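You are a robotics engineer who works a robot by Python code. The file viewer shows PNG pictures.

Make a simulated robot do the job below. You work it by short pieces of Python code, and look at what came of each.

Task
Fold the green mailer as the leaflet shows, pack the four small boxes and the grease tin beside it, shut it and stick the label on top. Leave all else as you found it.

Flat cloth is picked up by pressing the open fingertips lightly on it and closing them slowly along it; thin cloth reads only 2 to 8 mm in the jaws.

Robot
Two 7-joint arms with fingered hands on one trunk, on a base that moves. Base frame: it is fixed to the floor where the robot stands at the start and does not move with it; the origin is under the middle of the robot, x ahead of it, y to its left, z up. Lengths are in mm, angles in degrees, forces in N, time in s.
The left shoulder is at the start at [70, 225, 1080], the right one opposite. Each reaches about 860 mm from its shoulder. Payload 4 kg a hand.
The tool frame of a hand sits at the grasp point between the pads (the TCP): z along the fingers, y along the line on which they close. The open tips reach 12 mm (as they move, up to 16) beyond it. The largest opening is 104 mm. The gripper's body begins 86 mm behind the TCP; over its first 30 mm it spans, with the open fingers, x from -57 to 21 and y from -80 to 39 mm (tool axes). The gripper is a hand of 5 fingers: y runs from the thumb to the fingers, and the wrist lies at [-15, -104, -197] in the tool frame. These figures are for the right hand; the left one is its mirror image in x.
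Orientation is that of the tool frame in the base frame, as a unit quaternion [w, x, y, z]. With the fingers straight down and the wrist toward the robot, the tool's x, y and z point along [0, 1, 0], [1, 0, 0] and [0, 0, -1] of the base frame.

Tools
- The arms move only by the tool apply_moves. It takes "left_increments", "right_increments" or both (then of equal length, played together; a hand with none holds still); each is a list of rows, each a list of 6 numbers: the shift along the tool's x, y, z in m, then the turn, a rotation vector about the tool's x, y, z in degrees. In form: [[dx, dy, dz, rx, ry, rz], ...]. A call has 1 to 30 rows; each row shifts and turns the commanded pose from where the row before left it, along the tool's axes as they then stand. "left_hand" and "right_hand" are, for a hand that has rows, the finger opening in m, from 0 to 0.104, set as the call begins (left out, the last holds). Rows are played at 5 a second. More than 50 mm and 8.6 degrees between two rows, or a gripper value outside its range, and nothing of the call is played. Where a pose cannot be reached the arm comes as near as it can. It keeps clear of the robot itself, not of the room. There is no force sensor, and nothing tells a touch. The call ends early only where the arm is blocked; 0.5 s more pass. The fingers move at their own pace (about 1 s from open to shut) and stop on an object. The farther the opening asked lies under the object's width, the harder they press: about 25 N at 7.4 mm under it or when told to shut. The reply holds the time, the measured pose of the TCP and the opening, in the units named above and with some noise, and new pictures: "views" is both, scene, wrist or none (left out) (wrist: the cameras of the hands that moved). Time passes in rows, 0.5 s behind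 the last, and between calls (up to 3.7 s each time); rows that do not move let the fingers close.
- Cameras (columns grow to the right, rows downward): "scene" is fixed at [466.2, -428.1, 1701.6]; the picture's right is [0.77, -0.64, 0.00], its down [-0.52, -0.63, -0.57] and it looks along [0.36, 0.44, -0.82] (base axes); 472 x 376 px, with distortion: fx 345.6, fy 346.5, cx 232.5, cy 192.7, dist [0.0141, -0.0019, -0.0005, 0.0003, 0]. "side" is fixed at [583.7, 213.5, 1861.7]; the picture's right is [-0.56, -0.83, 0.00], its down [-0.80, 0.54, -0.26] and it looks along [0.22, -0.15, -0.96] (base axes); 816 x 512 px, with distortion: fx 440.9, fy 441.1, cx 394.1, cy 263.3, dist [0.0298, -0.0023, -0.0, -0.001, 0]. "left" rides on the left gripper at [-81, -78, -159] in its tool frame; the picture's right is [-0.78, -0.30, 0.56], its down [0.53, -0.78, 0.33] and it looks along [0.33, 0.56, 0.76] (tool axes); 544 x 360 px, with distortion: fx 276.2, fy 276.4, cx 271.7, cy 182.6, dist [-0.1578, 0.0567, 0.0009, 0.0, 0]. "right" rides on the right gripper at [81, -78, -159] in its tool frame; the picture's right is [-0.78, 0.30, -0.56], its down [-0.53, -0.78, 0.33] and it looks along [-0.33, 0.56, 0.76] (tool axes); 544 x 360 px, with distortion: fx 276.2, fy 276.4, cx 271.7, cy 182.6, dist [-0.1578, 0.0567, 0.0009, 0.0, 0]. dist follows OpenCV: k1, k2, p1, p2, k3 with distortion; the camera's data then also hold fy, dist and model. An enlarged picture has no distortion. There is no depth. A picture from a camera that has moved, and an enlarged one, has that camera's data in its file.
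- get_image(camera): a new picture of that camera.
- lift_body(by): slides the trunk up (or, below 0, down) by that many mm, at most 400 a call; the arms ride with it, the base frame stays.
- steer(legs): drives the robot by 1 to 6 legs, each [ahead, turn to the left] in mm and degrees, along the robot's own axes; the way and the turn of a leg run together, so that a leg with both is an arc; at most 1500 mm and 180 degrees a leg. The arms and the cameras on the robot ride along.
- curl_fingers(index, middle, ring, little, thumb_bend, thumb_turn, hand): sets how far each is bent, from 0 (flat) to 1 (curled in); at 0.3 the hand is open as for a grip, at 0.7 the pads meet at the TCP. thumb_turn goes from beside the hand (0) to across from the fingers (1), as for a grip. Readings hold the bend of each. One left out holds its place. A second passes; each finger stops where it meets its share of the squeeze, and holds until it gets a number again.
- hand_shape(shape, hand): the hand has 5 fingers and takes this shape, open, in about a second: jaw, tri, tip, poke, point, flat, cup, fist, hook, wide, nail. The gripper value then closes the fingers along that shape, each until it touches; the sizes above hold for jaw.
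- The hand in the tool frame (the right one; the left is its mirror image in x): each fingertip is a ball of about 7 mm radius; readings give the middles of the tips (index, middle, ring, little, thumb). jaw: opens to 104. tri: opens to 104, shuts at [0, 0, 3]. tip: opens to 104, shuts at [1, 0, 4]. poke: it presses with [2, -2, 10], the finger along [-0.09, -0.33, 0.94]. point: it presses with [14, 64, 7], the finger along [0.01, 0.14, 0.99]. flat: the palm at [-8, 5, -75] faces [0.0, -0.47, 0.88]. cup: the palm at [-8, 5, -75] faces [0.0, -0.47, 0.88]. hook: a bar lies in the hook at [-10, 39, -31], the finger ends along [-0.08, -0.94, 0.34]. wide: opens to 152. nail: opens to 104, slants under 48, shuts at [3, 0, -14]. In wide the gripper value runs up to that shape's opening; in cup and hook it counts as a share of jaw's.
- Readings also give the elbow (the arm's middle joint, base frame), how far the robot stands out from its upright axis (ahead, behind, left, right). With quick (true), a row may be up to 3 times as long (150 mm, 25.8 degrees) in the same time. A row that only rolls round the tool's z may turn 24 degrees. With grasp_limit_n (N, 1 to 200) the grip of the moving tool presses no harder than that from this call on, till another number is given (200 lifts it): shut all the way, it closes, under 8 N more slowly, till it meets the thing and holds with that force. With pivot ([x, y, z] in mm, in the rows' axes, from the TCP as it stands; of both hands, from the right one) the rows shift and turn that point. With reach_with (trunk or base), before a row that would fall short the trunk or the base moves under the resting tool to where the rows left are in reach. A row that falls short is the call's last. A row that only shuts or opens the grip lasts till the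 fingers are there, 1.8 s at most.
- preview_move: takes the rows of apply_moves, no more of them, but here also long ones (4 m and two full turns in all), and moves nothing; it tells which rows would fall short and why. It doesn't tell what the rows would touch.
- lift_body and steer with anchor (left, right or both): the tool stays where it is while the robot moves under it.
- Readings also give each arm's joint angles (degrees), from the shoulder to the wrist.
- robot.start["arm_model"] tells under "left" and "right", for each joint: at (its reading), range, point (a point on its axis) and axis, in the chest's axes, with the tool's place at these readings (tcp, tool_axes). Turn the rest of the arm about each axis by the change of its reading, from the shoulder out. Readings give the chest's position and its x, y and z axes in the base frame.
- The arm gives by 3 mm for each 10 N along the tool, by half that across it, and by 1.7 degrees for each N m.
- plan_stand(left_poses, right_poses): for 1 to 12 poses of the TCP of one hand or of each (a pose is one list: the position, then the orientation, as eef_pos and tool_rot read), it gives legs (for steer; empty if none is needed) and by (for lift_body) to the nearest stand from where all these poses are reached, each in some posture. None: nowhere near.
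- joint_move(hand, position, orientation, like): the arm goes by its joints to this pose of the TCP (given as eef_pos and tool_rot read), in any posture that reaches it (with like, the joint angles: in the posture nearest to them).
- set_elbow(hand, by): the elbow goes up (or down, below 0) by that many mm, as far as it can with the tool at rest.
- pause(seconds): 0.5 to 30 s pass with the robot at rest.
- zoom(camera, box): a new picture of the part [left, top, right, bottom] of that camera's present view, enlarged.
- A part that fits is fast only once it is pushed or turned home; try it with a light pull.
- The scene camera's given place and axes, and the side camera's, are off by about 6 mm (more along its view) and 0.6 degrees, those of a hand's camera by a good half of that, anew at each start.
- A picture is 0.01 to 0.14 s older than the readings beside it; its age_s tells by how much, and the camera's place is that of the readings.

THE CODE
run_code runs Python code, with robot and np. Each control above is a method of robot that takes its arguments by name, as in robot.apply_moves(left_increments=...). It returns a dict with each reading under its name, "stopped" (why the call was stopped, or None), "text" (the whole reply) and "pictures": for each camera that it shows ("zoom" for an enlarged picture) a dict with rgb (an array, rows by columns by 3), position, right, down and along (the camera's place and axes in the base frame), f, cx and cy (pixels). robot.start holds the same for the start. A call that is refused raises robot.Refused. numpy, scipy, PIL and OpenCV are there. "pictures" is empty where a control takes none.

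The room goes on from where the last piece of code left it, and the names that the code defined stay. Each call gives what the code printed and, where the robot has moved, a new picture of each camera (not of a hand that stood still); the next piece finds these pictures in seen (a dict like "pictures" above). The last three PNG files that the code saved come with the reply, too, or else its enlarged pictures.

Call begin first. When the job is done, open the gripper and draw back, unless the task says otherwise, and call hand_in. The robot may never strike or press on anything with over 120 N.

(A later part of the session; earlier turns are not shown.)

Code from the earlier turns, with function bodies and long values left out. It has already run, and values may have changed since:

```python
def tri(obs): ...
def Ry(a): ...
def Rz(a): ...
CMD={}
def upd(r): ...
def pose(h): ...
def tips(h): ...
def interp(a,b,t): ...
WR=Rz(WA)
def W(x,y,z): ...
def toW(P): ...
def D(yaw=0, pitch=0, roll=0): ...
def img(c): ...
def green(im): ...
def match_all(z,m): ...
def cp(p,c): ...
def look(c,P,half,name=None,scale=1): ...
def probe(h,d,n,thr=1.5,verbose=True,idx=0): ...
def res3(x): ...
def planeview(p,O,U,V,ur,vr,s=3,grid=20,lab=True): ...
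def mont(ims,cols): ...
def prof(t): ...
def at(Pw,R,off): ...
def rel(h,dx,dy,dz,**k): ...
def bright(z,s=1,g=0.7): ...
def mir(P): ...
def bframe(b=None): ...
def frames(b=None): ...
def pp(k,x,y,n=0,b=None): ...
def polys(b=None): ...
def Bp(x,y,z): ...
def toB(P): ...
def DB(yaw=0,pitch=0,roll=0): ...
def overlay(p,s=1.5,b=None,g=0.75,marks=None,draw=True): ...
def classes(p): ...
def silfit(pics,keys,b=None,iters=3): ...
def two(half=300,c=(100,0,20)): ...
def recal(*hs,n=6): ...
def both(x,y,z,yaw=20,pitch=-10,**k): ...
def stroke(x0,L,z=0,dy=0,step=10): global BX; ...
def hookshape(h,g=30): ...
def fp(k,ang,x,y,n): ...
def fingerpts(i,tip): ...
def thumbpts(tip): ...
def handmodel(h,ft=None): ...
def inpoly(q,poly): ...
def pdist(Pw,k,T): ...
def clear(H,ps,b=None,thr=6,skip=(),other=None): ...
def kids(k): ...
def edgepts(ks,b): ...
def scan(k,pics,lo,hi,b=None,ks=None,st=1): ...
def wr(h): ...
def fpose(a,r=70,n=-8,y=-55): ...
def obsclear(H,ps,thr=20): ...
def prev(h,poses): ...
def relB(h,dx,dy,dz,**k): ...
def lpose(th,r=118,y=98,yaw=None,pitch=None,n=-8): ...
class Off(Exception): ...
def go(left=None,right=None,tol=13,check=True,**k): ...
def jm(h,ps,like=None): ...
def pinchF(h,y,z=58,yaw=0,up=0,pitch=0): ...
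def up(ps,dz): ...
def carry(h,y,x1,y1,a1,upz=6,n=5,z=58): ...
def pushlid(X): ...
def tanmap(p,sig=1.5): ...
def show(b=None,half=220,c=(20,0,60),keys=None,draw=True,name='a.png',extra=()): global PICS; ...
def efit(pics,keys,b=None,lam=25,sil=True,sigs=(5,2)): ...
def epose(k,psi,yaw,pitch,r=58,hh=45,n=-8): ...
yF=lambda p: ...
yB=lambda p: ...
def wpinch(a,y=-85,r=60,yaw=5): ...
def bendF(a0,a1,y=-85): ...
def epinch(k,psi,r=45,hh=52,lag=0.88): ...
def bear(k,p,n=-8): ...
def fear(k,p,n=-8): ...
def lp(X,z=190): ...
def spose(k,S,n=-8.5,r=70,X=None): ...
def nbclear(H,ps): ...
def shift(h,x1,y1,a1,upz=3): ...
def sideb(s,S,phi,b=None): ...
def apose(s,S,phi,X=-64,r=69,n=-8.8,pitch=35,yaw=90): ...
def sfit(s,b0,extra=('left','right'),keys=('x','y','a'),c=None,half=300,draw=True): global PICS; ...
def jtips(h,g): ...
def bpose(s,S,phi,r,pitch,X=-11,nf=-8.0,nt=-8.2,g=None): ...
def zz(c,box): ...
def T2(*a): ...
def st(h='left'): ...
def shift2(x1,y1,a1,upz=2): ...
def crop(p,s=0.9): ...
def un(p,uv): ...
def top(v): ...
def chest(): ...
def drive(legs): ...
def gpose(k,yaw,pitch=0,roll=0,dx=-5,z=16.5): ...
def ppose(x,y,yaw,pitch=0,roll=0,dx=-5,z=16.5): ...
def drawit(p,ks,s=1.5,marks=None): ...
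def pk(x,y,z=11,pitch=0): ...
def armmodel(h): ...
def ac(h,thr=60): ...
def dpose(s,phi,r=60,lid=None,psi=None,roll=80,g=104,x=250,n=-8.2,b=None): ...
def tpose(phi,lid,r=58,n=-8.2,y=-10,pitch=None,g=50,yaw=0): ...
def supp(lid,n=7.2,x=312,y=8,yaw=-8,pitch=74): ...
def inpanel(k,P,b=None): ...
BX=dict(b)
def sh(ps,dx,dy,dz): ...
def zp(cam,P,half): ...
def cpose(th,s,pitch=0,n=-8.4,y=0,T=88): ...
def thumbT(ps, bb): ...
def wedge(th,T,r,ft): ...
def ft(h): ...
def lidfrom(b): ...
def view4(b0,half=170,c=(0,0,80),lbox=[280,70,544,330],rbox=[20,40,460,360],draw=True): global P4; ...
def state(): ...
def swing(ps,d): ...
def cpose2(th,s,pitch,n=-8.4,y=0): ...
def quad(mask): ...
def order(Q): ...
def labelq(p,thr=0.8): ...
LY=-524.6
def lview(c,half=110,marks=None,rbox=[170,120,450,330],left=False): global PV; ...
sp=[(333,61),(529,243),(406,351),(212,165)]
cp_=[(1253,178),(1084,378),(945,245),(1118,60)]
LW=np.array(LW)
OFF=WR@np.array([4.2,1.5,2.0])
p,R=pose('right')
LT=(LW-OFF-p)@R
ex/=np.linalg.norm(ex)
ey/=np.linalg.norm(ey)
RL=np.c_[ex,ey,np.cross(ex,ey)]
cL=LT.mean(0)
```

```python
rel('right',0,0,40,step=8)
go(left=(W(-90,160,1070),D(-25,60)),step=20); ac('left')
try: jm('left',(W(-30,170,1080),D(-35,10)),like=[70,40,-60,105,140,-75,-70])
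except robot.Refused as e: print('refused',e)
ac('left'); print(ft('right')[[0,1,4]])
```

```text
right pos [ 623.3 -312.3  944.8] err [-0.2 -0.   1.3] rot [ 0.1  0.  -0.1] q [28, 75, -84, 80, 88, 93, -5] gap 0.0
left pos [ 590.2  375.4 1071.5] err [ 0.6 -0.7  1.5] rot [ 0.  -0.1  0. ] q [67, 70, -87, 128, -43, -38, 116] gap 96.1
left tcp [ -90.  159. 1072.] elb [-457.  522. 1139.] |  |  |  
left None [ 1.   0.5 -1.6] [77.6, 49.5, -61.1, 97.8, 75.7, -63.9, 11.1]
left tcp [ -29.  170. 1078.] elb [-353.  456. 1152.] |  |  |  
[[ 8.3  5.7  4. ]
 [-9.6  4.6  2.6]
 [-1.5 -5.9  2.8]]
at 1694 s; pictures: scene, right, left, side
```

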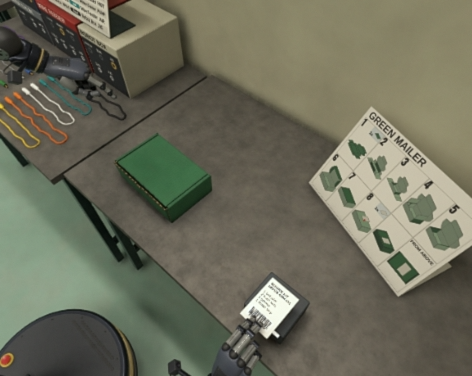

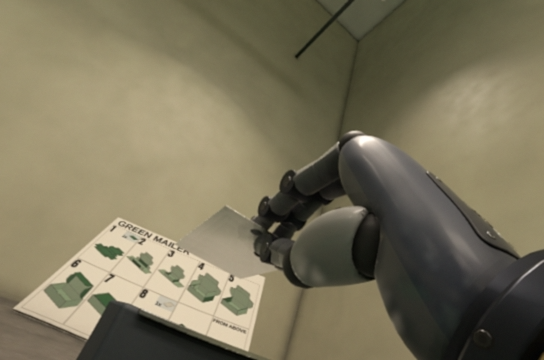

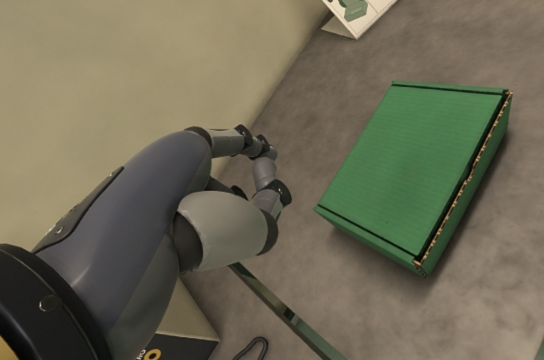

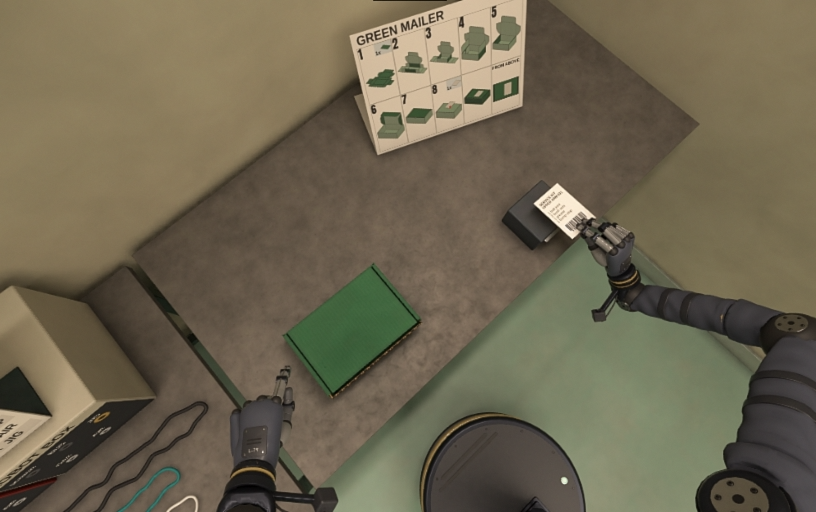

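```python
upd(robot.hand_shape(shape='poke',hand='left')); print(ft('left'))
ZL=82.8
def lpose(al,h,dx=0,dy=0):
    Rw=WR@Rz(BX['a'])@Ry(al); c=Bp(56.7+dx,-19.3+dy,ZL+h)-Rw[:,0]*56.7
    R=Rw@RL.T; return (c-R@cL,R)
print((WR.T@lpose(15,0)[1]).round(2))
HT=handmodel('right'); fo=ft('right').copy(); fo[4,1]-=5; fo[:2,1]+=5; HTo=handmodel('right',fo)
for al in (12,14,16,18,20): print(al,toB(lpose(al,0)[0]).round(1),clear(HT,lpose(al,0),BX,thr=15),'|',clear(HTo,lpose(al,0),BX,thr=15))
C1=[(W(-100,-420,950),D(0,85)),(W(-70,-250,960),D(0,80)),lpose(15,30)]
print(prev('right',C1)[:200])
go(right=C1,step=22,astep=4); ac('right'); print(ft('right')[[0,1,4]])
lview(Bp(0,-19,110),half=130,rbox=[150,130,370,310],left=True)
```

```text
[[ -1.9   3.5   4.2]
 [  8.6  -3.4 -44.8]
 [ 24.8  -7.  -51.8]
 [ 39.2  -8.4 -54.5]
 [-10.7   0.  -35.9]]
[[ 0.   0.2  1. ]
 [ 1.   0.  -0. ]
 [-0.   1.  -0.2]]
12 [-45.6 -19.  105.7] th1/F:3 th2/F:4 th2/lid:6 th2/T:6 th3/lid:7 th1/T:9 | th1/F:-2 th2/F:-1 th2/lid:0 th2/T:1 th3/lid:2 th1/T:6
14 [-44.7 -19.  109.2] th1/F:7 th2/F:9 th2/lid:11 th2/T:11 th3/lid:12 th1/lid:13 | th1/F:2 th2/F:4 th2/lid:5 th2/T:5 th3/lid:6 th1/T:9
16 [-43.7 -19.  112.7] th1/F:12 th2/F:14 | th1/F:7 th2/F:8 th2/lid:10 th2/T:10 th3/lid:10 th1/T:12
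18 [-42.6 -19.  116.2]  | th1/F:12 th2/F:14 th2/lid:14 th3/lid:15 th2/T:15
20 [-41.4 -19.  119.7]  | 
every row is in reach
right fingertips at the last pose, as now bent (base frame): [[690.0, 214.0, 948.0], [692.0, 196.0, 949.0], [625.0, 171.0, 955.0], [622.0, 158.0, 955.0], [688.0, 204.0, 938.0]]
right pos [685.3 205.3 945.5] err [-0.7  1.   1.5] rot [ 0.1 -0.4  0.1] q [43, 17, -82, 84, 106, 76, -71] gap 0.0
right tcp [-20. -23. 946.] elb [-359. -311.  955.] |  |  |  
[[ 8.3  5.7  4. ]
 [-9.6  4.6  2.6]
 [-1.5 -5.9  2.8]]
at 1702 s; pictures: scene, right, left, side, a.png
```

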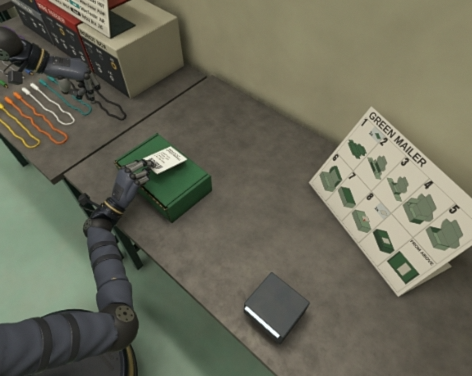

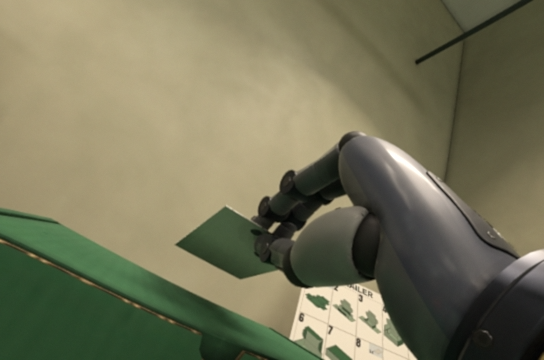

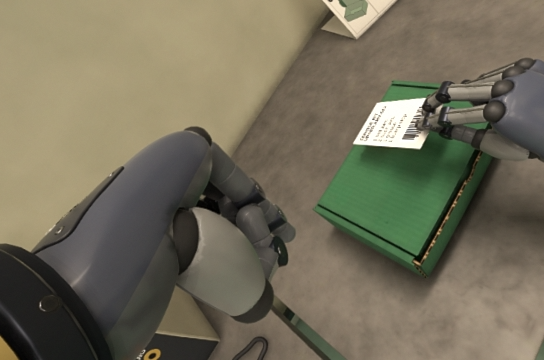

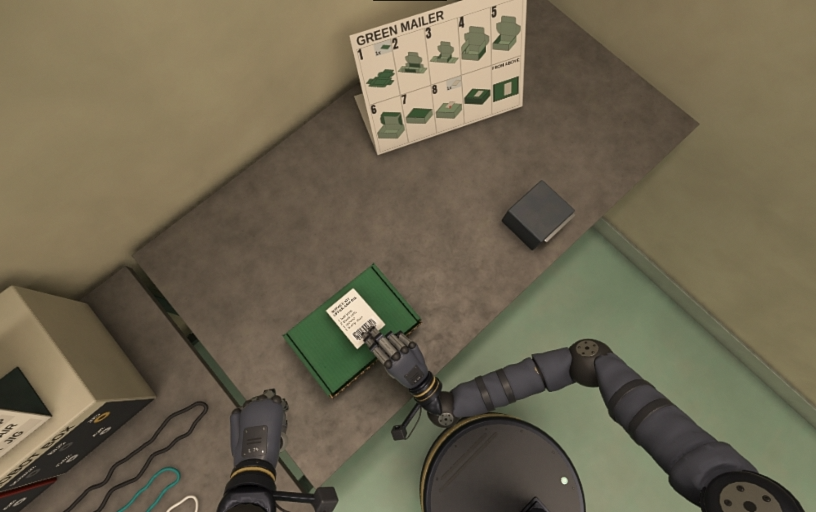

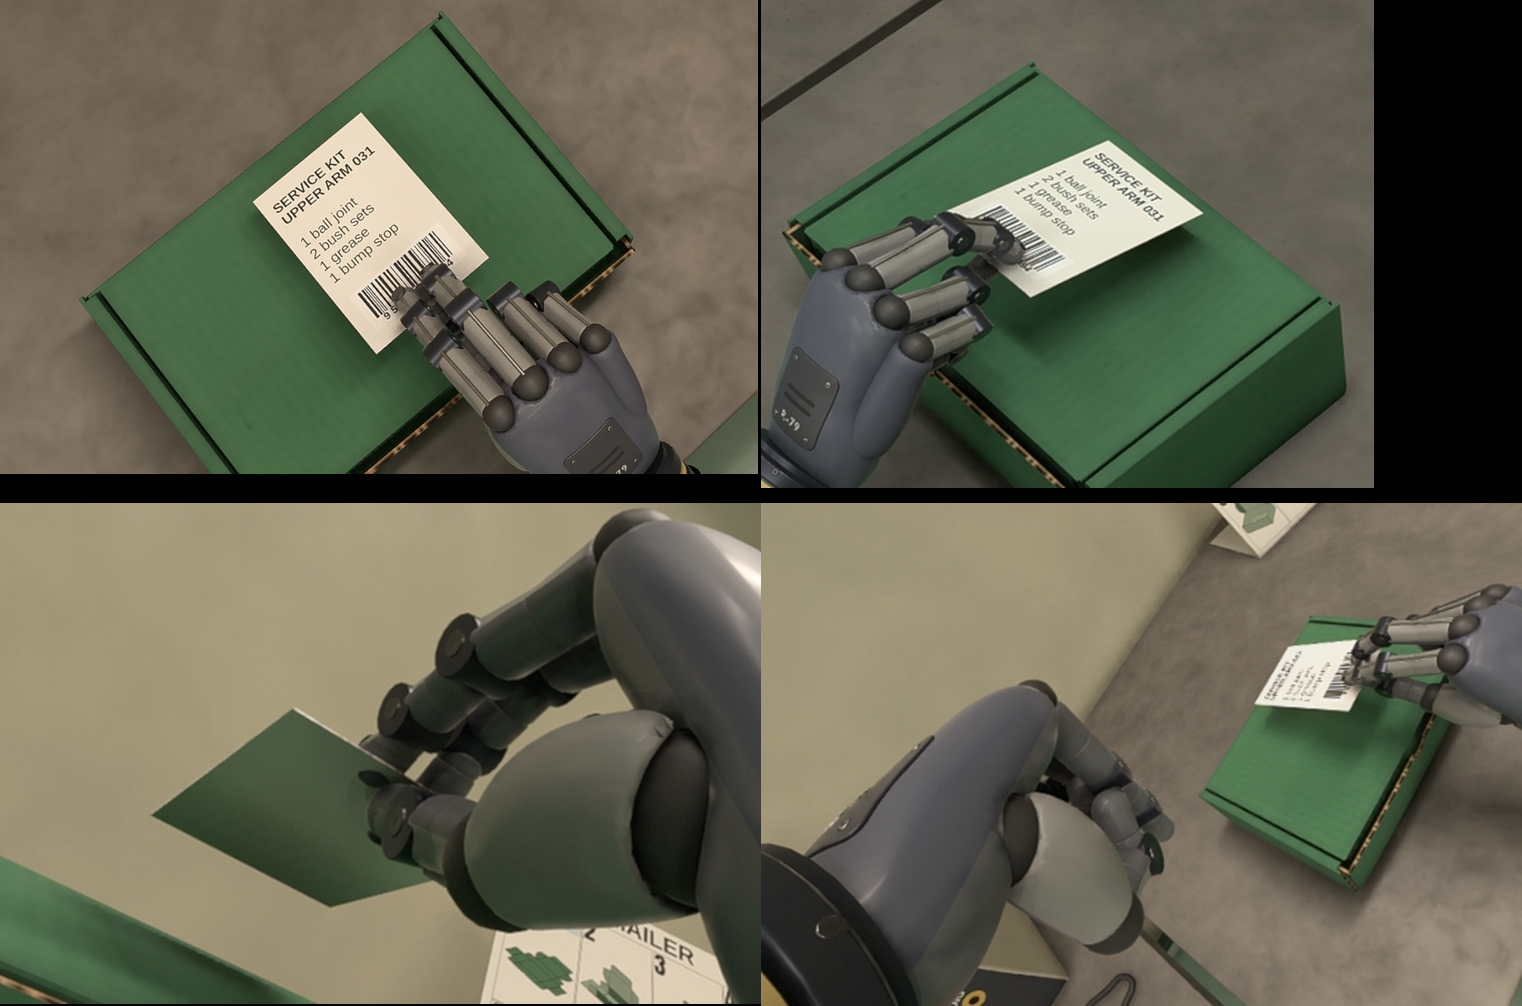

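```python
def t2(s_,c_): return tri([(PV[0],s_[0]/.93,s_[1]/.93),(PV[1],(c_[0]-761)/1.3,c_[1]/1.3)])
p,R=pose('right')
for nm,s_,c_,k in(('FR',(361,113),(1203,213),0),('NR',(488,258),(1031,297),1),('FL',(253,202),(1108,141),3)):
    X,r=t2(s_,c_); print(nm,toB(X).round(1),np.round(r,1),'pred',toB(p+R@LT[k]).round(1))
for nm,s_,c_ in(('box back R',(441,11),(1339,306)),('box back L',(80,299),(1031,63)),('lid back R',(432,24),(1319,302)),('lid back L',(99,297),(1036,71)),('lid front R',(614,243),(1069,475))):
    X,r=t2(s_,c_); print(nm,toB(X).round(1),np.round(r,1))
mont([overlay(PV[0],1,BX),overlay(PV[1],1.4,BX),overlay(PV[3],1.5,BX),overlay(wr('right'),1.4,BX)],2).save('a.png')
```

```text
FR [ 61.  -54.3 114.4] [0.5 0.5] pred [ 56.  -56.7 114. ]
NR [-48.4 -55.1 143.7] [0.5 0.5] pred [-53.6 -56.1 143.7]
FL [ 60.   21.4 113.9] [0.3 0.3] pred [ 56.1  18.9 114.2]
box back R [  85.7 -129.4   79.1] [0.1 0.1]
box back L [ 86.1 128.8  79.7] [0. 0.]
lid back R [  81.7 -120.    79.1] [1.3 1.3]
lid back L [ 81.  119.2  82.6] [1.5 1.5]
lid front R [ -83.3 -116.4   89.9] [2.1 2.1]
at 1702 s; pictures: a.png
```

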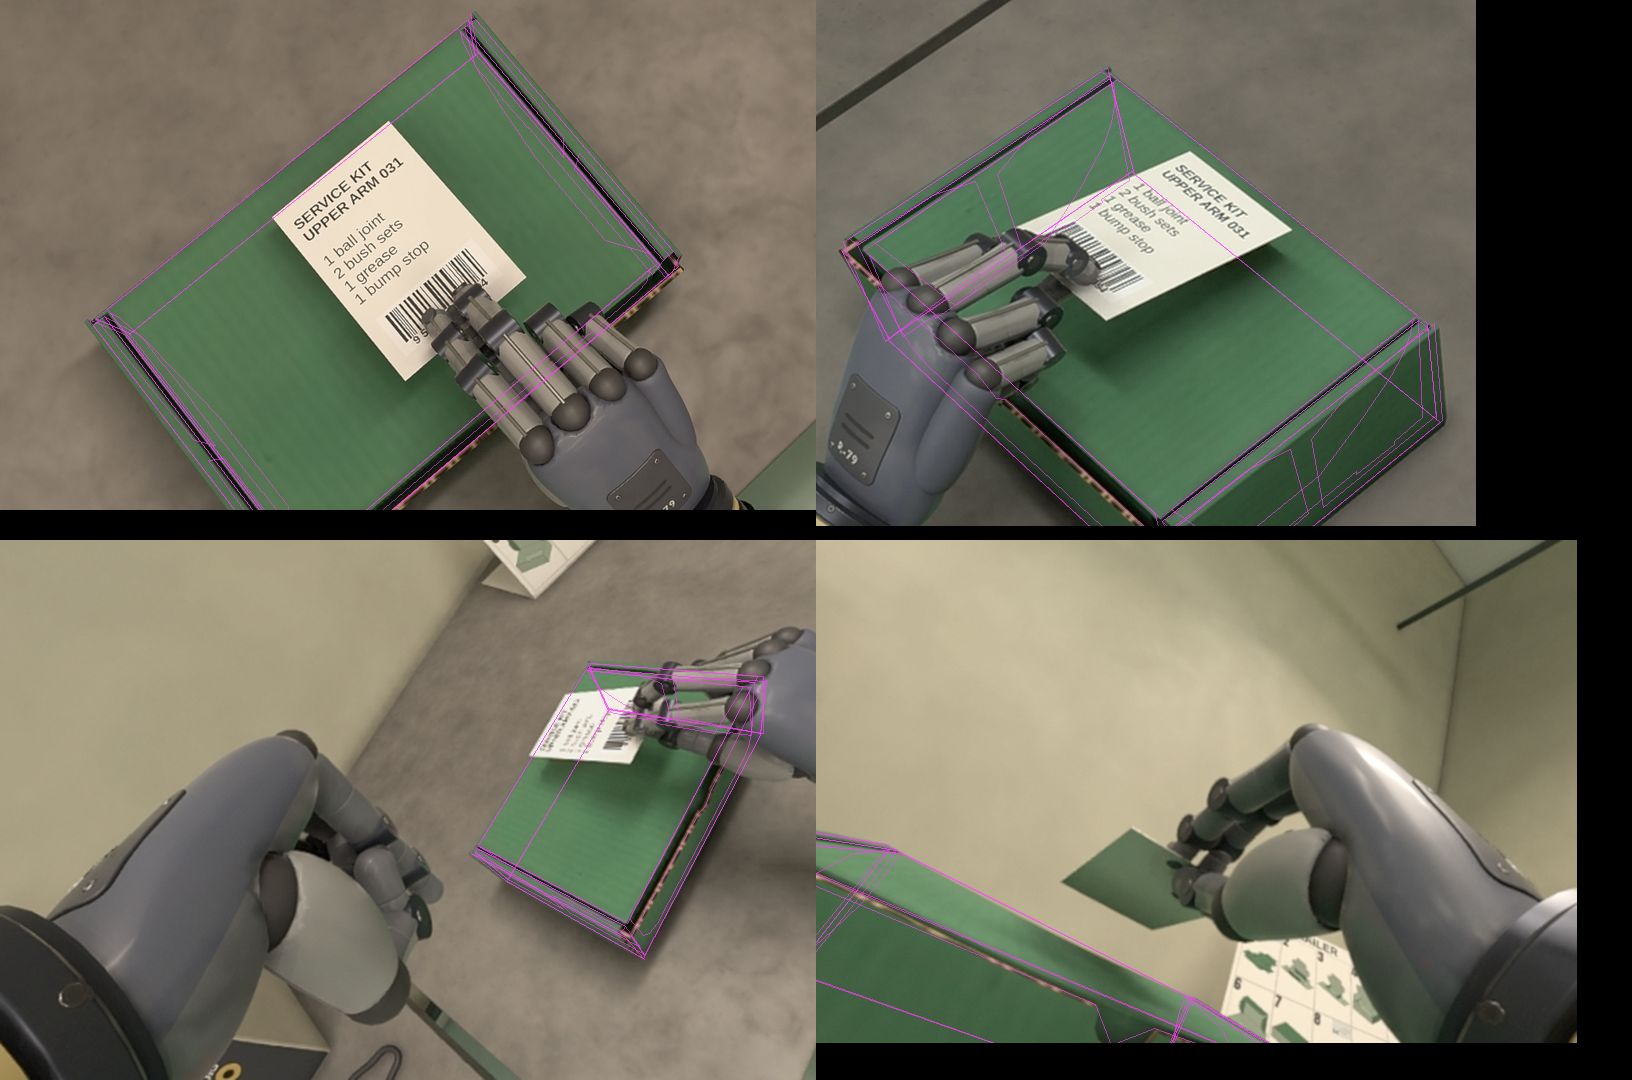

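```python
def lpose(al,h,dx=-4.3,dy=-2.1,yaw=-0.6):
    Rw=WR@Rz(BX['a']+yaw)@Ry(al); c=Bp(56.7+dx,-19.3+dy,ZL+h)-Rw[:,0]*56.7
    R=Rw@RL.T; return (c-R@cL,R)
HPK=handmodel('left'); TK=ft('left')[0].copy()
def kpose(x,y,h,yaw=-60,pitch=20): return at(Bp(x,y,ZL+7+h),DB(yaw,pitch),TK)
for yaw in(-50,-60,-70):
    for pit in (15,25):
        k=kpose(50,-19,2,yaw,pit); print(yaw,pit,clear(HPK,k,BX,thr=15,other=(HT,lpose(16,0))),'|',prev('left',[kpose(50,-19,80,yaw,pit),k])[:90].split('\n')[0])
go(right=lpose(16,4),step=6,hold=2)
lview(Bp(0,-19,95),half=130,rbox=[130,150,350,330],left=[290,60,520,220])
```

```text
-50 15 idx3/lid:3 | every row is in reach
-50 25 idx3/lid:3 | every row is in reach
-60 15 idx3/lid:3 | every row is in reach
-60 25 idx3/lid:3 | every row is in reach
-70 15 idx3/lid:3 | every row is in reach
-70 25 idx3/lid:3 | every row is in reach
right pos [684.  202.9 920.7] err [1.6 0.  1. ] rot [-0.1 -0.2  0.1] q [41, 16, -83, 81, 105, 76, -69] gap 0.0
at 1703 s; pictures: scene, right, side, a.png
```

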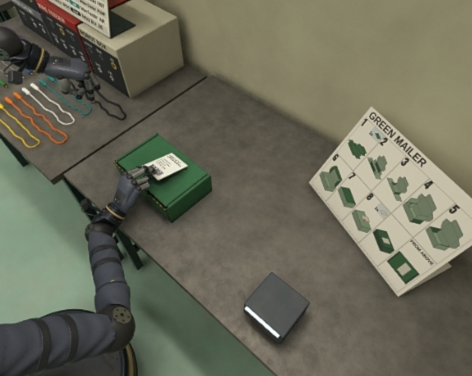

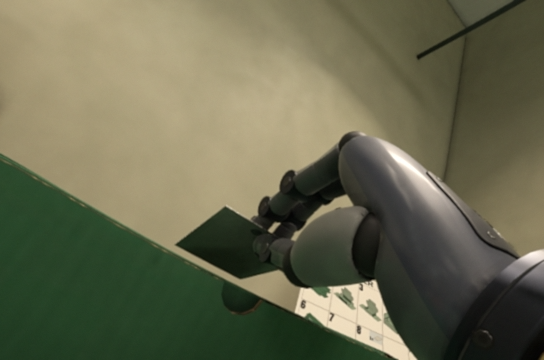

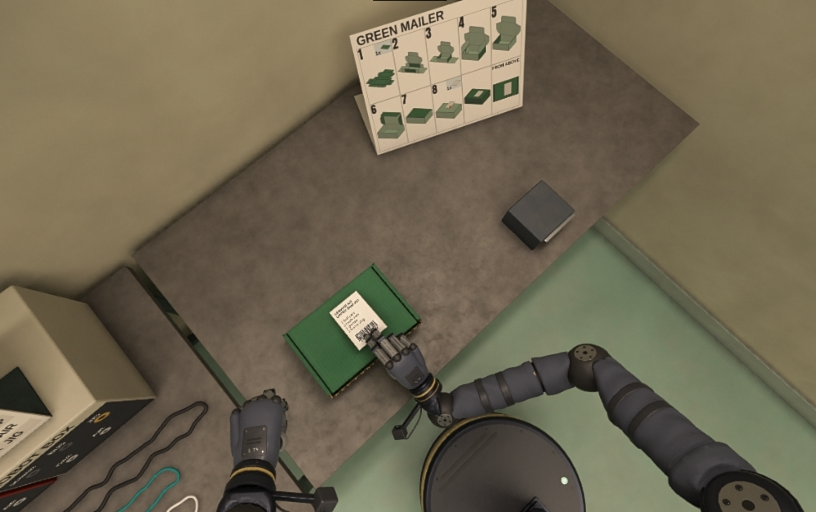

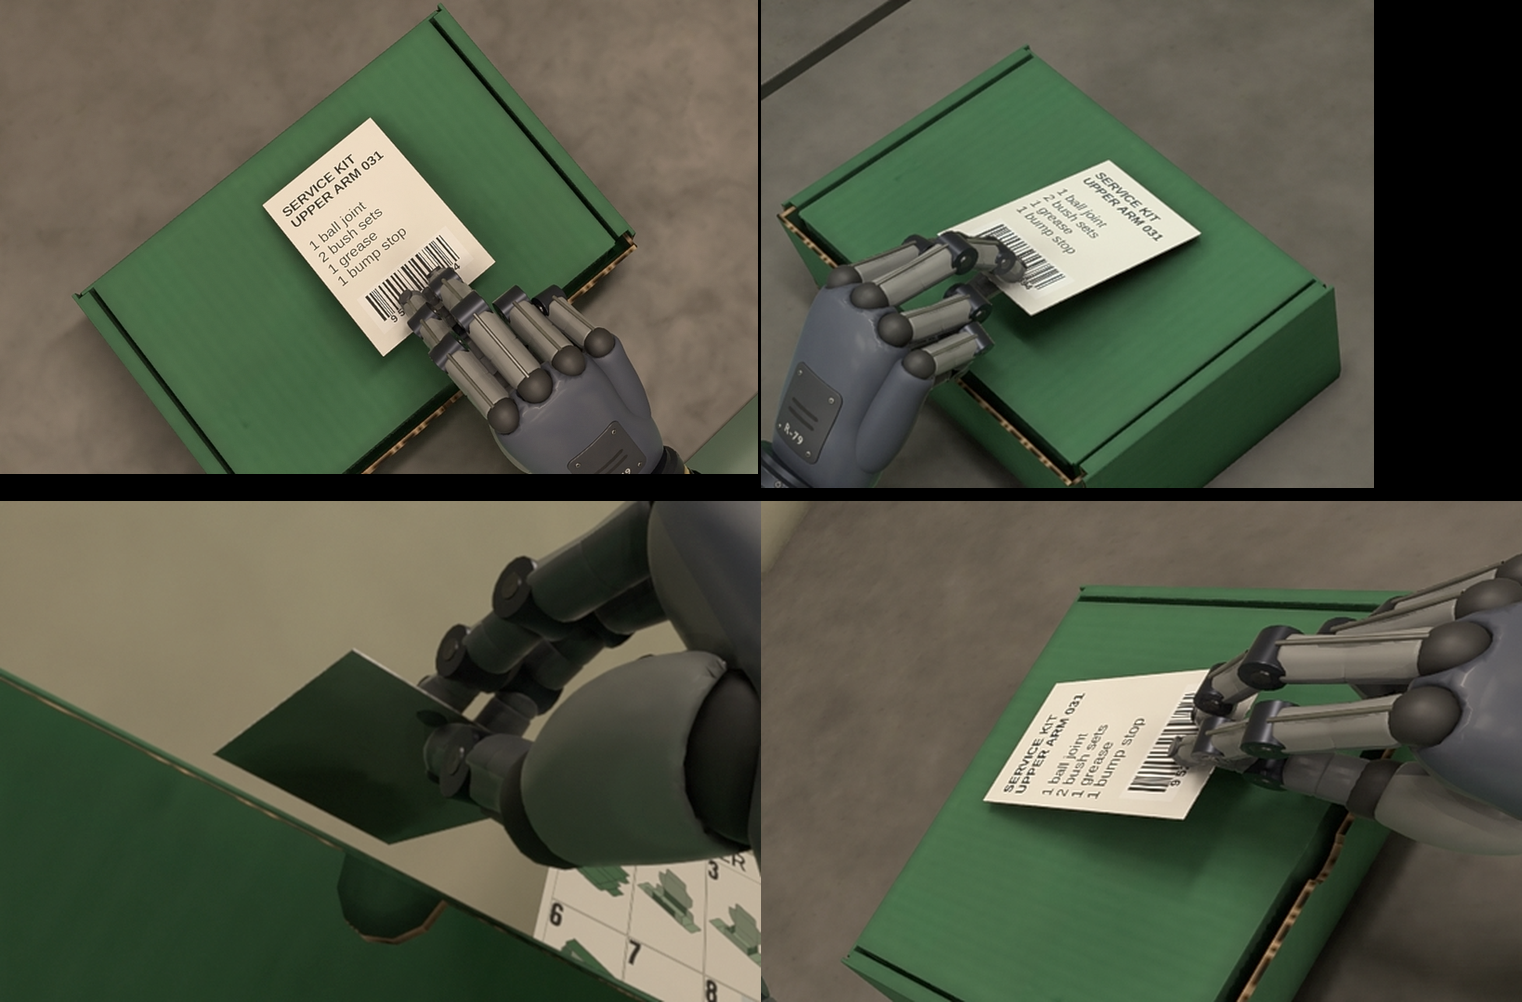

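```python
for nm,s_,c_,k in(('FR',(370,118),(1201,233),0),('NR',(495,262),(1031,316),1),('FL',(263,205),(1108,160),3)):
    X,r=t2(s_,c_); print(nm,toB(X).round(1),np.round(r,1))
K1=[kpose(45,90,130,-50,15),kpose(50,0,70,-65,20),kpose(50,-19,25,-65,20)]
for a_,b_ in zip([CMD['left']]+K1[:-1],K1):
    for t in(.5,1): q=interp(a_,b_,t); print(clear(HPK,q,BX,thr=20,other=(HT,CMD['right'])),end=' ; ')
go(left=K1,step=18,hold=2); ac('left')
lview(Bp(0,-19,95),half=130,rbox=[130,150,350,330],left=[200,130,460,310],marks=[tips('left')[0]])
```

```text
FR [ 57.7 -56.7  88.7] [0.5 0.5]
NR [-51.6 -56.9 119.2] [0.2 0.2]
FL [57.1 18.7 89.2] [0.2 0.2]
 ;  ;  ;  ;  ;  ; left pos [781.7 219.6 919.2] err [-0.2  3.2 -1.1] rot [ 0.   0.1 -0.1] q [68, 6, -52, 36, 96, -54, -61] gap 0.0
left tcp [ 77. -23. 919.] elb [-267.  235. 1076.] |  |  | idx3/lid:25
at 1708 s; pictures: scene, left, side, a.png
```

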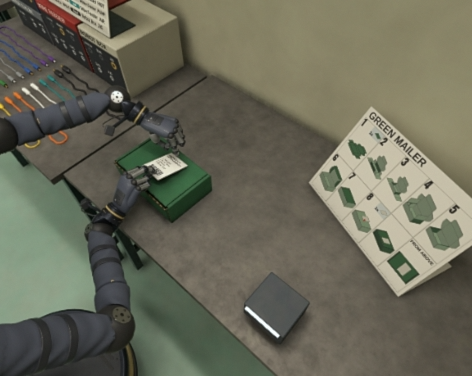

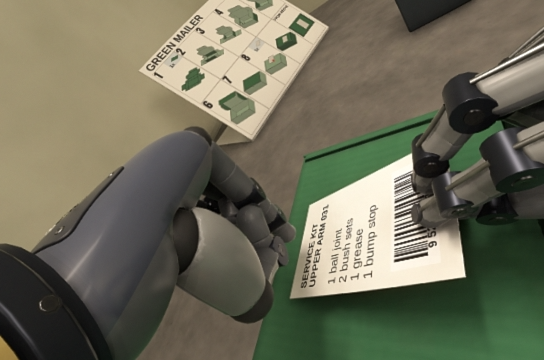

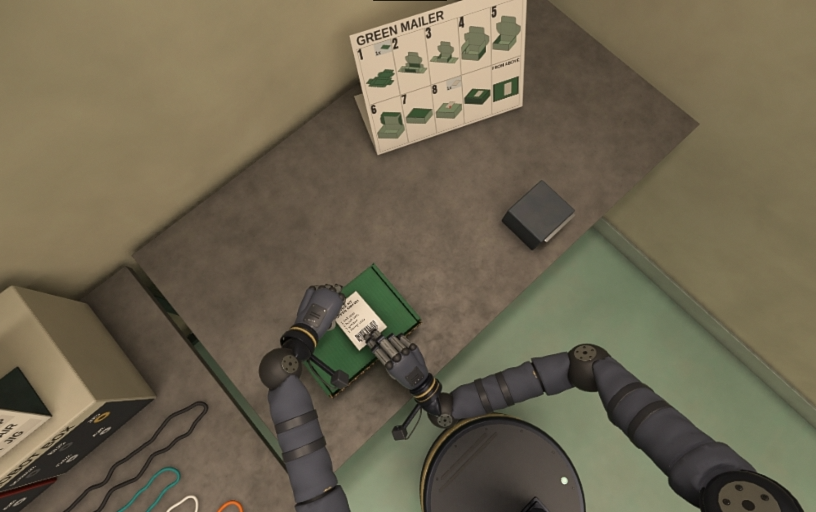

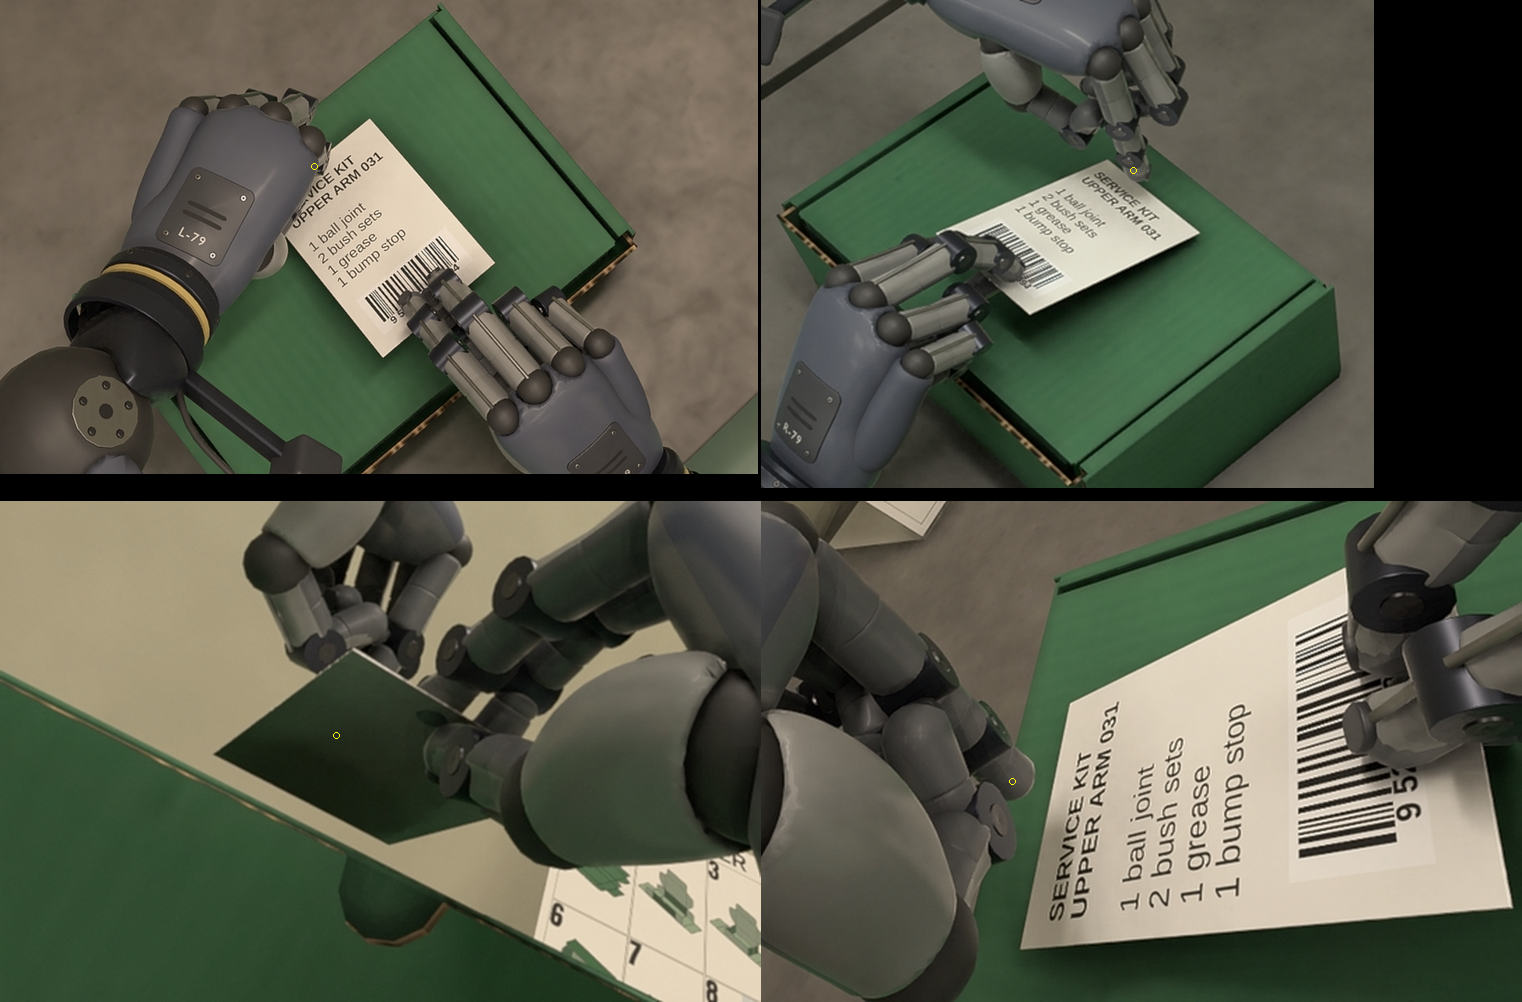

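```python
go(right=lpose(16,-2),step=2,hold=2)
go(left=kpose(48,-20,7,-65,20),step=5,quiet=True)
go(left=kpose(48,-20,1,-65,20),step=1.5,hold=2); print(ft('left')[0],toB(tips('left')[0]),ft('right')[[0,1,4]])
lview(Bp(0,-19,95),half=130,rbox=[130,150,350,330],left=[200,130,460,310])
```

```text
right pos [683.4 204.  914.2] err [1.  1.1 0.5] rot [-0.  -0.3  0.1] q [41, 16, -83, 80, 104, 76, -68] gap 0.0
left pos [779.6 215.3 896.3] err [-0.4  0.1  0. ] rot [ 0.   0.1 -0.1] q [66, 5, -51, 34, 96, -53, -64] gap 0.0
[-1.9  1.6  2.7] [ 49.3 -21.2  91.3] [[  8.9   4.6   2.8]
 [-10.8   3.4   3. ]
 [ -0.4  -5.8   2.9]]
at 1712 s; pictures: scene, right, left, side, a.png
```

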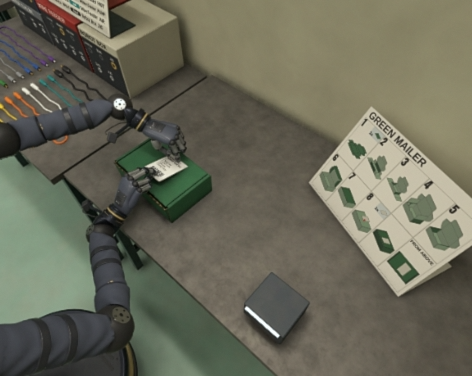

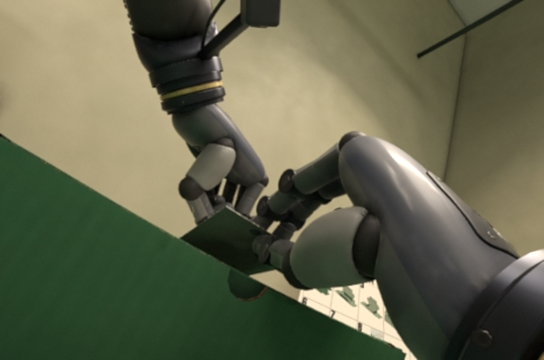

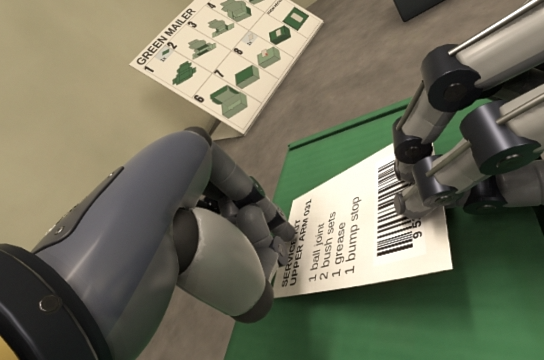

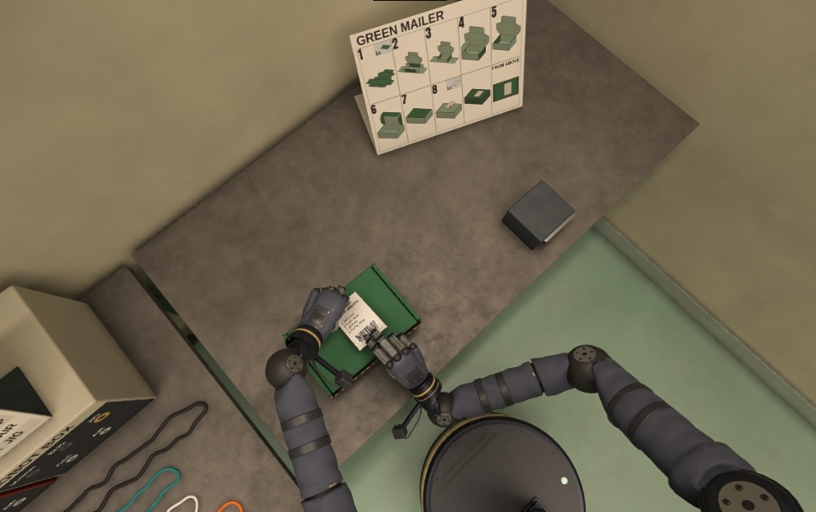

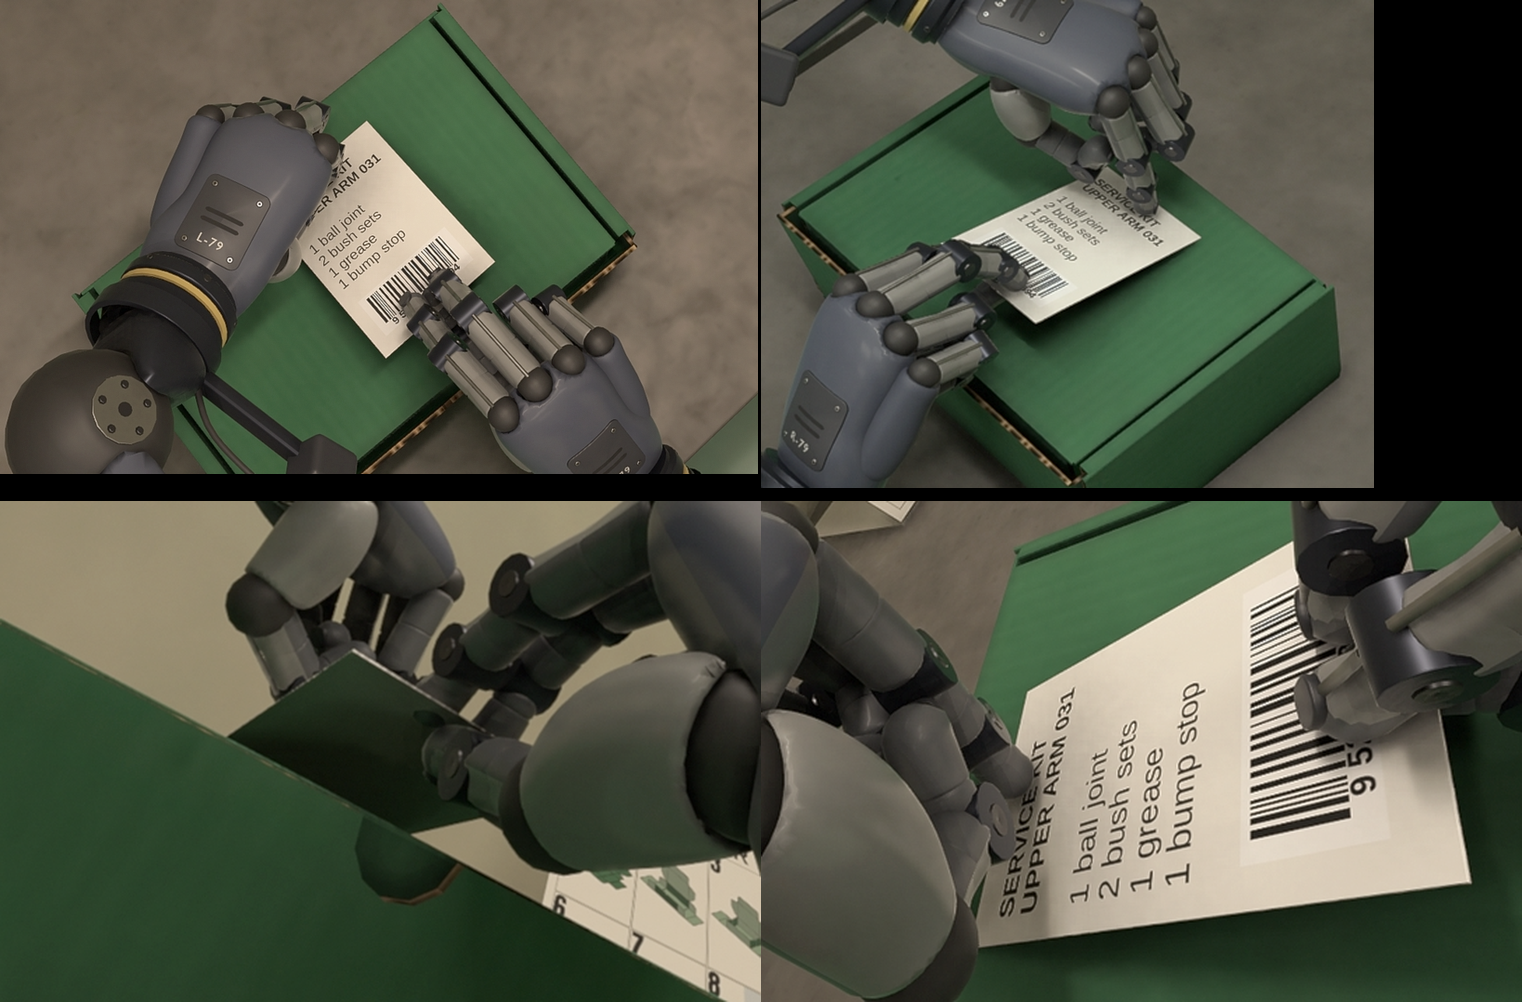

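```python
go(left=kpose(48,-20,0,-65,20),step=1,quiet=True)
go(rg=9,hold=3,quiet=True); print(ft('right')[[0,1,4]],ft('left')[0])
p0=CMD['right']
go(right=[sh(p0,-8,0,0),sh(p0,-16,0,0),sh(p0,-24,0,1),sh(p0,-36,0,4)],left=[kpose(48,-20,h,-65,20) for h in(-.5,-1,-1.7,-2)],step=3,hold=2)
print(ft('left')[0],toB(tips('left')[0]))
lview(Bp(0,-19,95),half=130,rbox=[130,150,350,330],left=[200,130,460,310])
```

```text
[[  9.9   8.7   3.8]
 [ -9.    8.8   3.3]
 [ -1.3 -11.    2.8]] [-1.5  1.6  3.3]
left pos [779.6 215.3 894.3] err [-0.4  0.1  1. ] rot [ 0.   0.1 -0.1] q [66, 5, -51, 33, 96, -53, -64] gap 0.0
right pos [645.  197.5 917.7] err [-1.6 -1.5 -0. ] rot [-0.3 -0.2  0.1] q [38, 18, -84, 88, 103, 80, -72] gap 8.1
[-2.1  1.   2.5] [ 48.9 -20.7  89.3]
at 1717 s; pictures: scene, right, side, a.png
```

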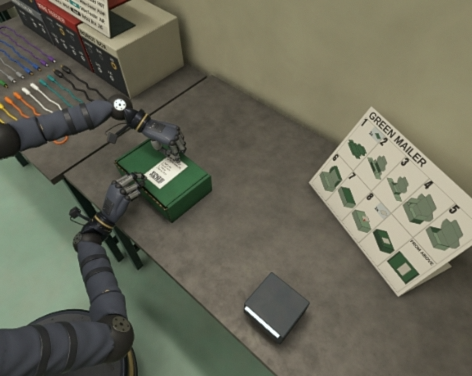

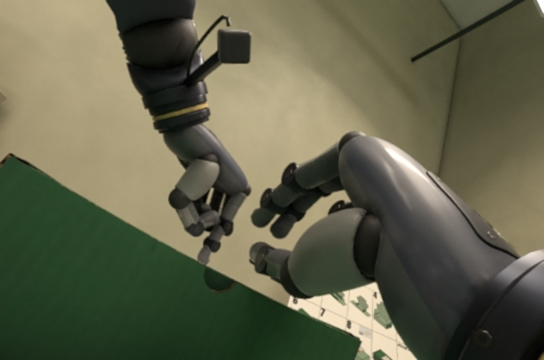

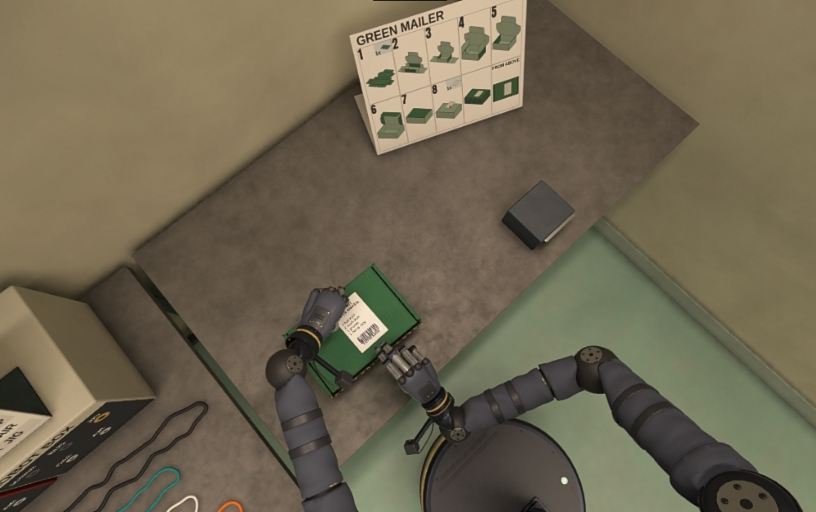

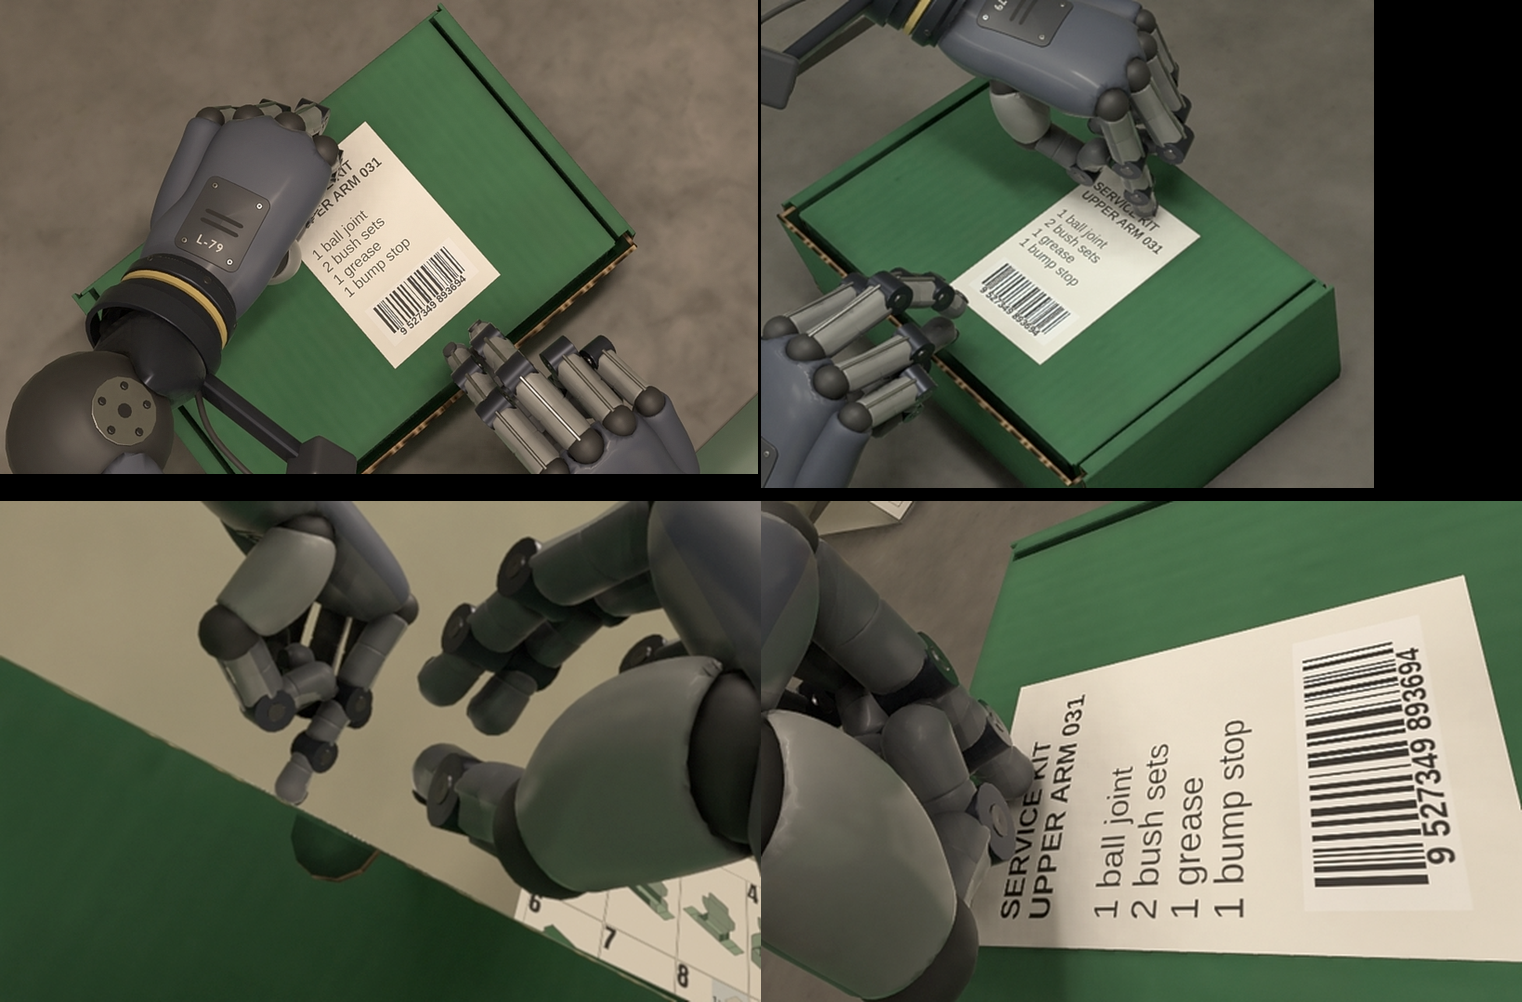

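```python
go(right=sh(CMD['right'],-45,-10,25),step=10,quiet=True)
def press(x,y,d,lift=9,hold=4,yaw=-60):
    go(left=kpose(x,y,lift,yaw,20),step=10,quiet=True)
    go(left=kpose(x,y,1.5,yaw,20),step=4,quiet=True,check=False)
    go(left=kpose(x,y,-d,yaw,20),step=1.5,hold=hold,quiet=True,check=False)
    print((x,y,d),'tip',toB(tips('left')[0]).round(1),'ft',ft('left')[0],'err',(pose('left')[0]-CMD['left'][0]).round(1))
    go(left=kpose(x,y,lift,yaw,20),step=4,quiet=True,check=False)
go(left=kpose(48,-20,-5,-65,20),step=1,hold=4); print(ft('left')[0],toB(tips('left')[0]))
go(left=kpose(48,-20,9,-65,20),step=3,quiet=True); print(ft('left')[0])
press(20,-19,5); press(0,-19,5)
lview(Bp(0,-19,95),half=130,rbox=[130,150,400,350],left=[200,130,460,310])
```

```text
left pos [779.5 214.7 894.5] err [-0.5 -0.5  4.2] rot [-0.2  0.1 -0. ] q [67, 5, -54, 33, 100, -52, -65] gap 0.0
[-3.1 -5.   0.8] [ 45.2 -16.1  89. ]
[-1.9 -0.2  3.2]
(20, -19, 5) tip [ 21.6 -18.8  86.8] ft [-2.3  0.6  3. ] err [0.4 0.9 2.1]
(0, -19, 5) tip [  2.1 -20.7  84.4] ft [-1.3  2.   4. ] err [-0.6 -0.2  0.2]
at 1733 s; pictures: scene, right, left, side, a.png
```

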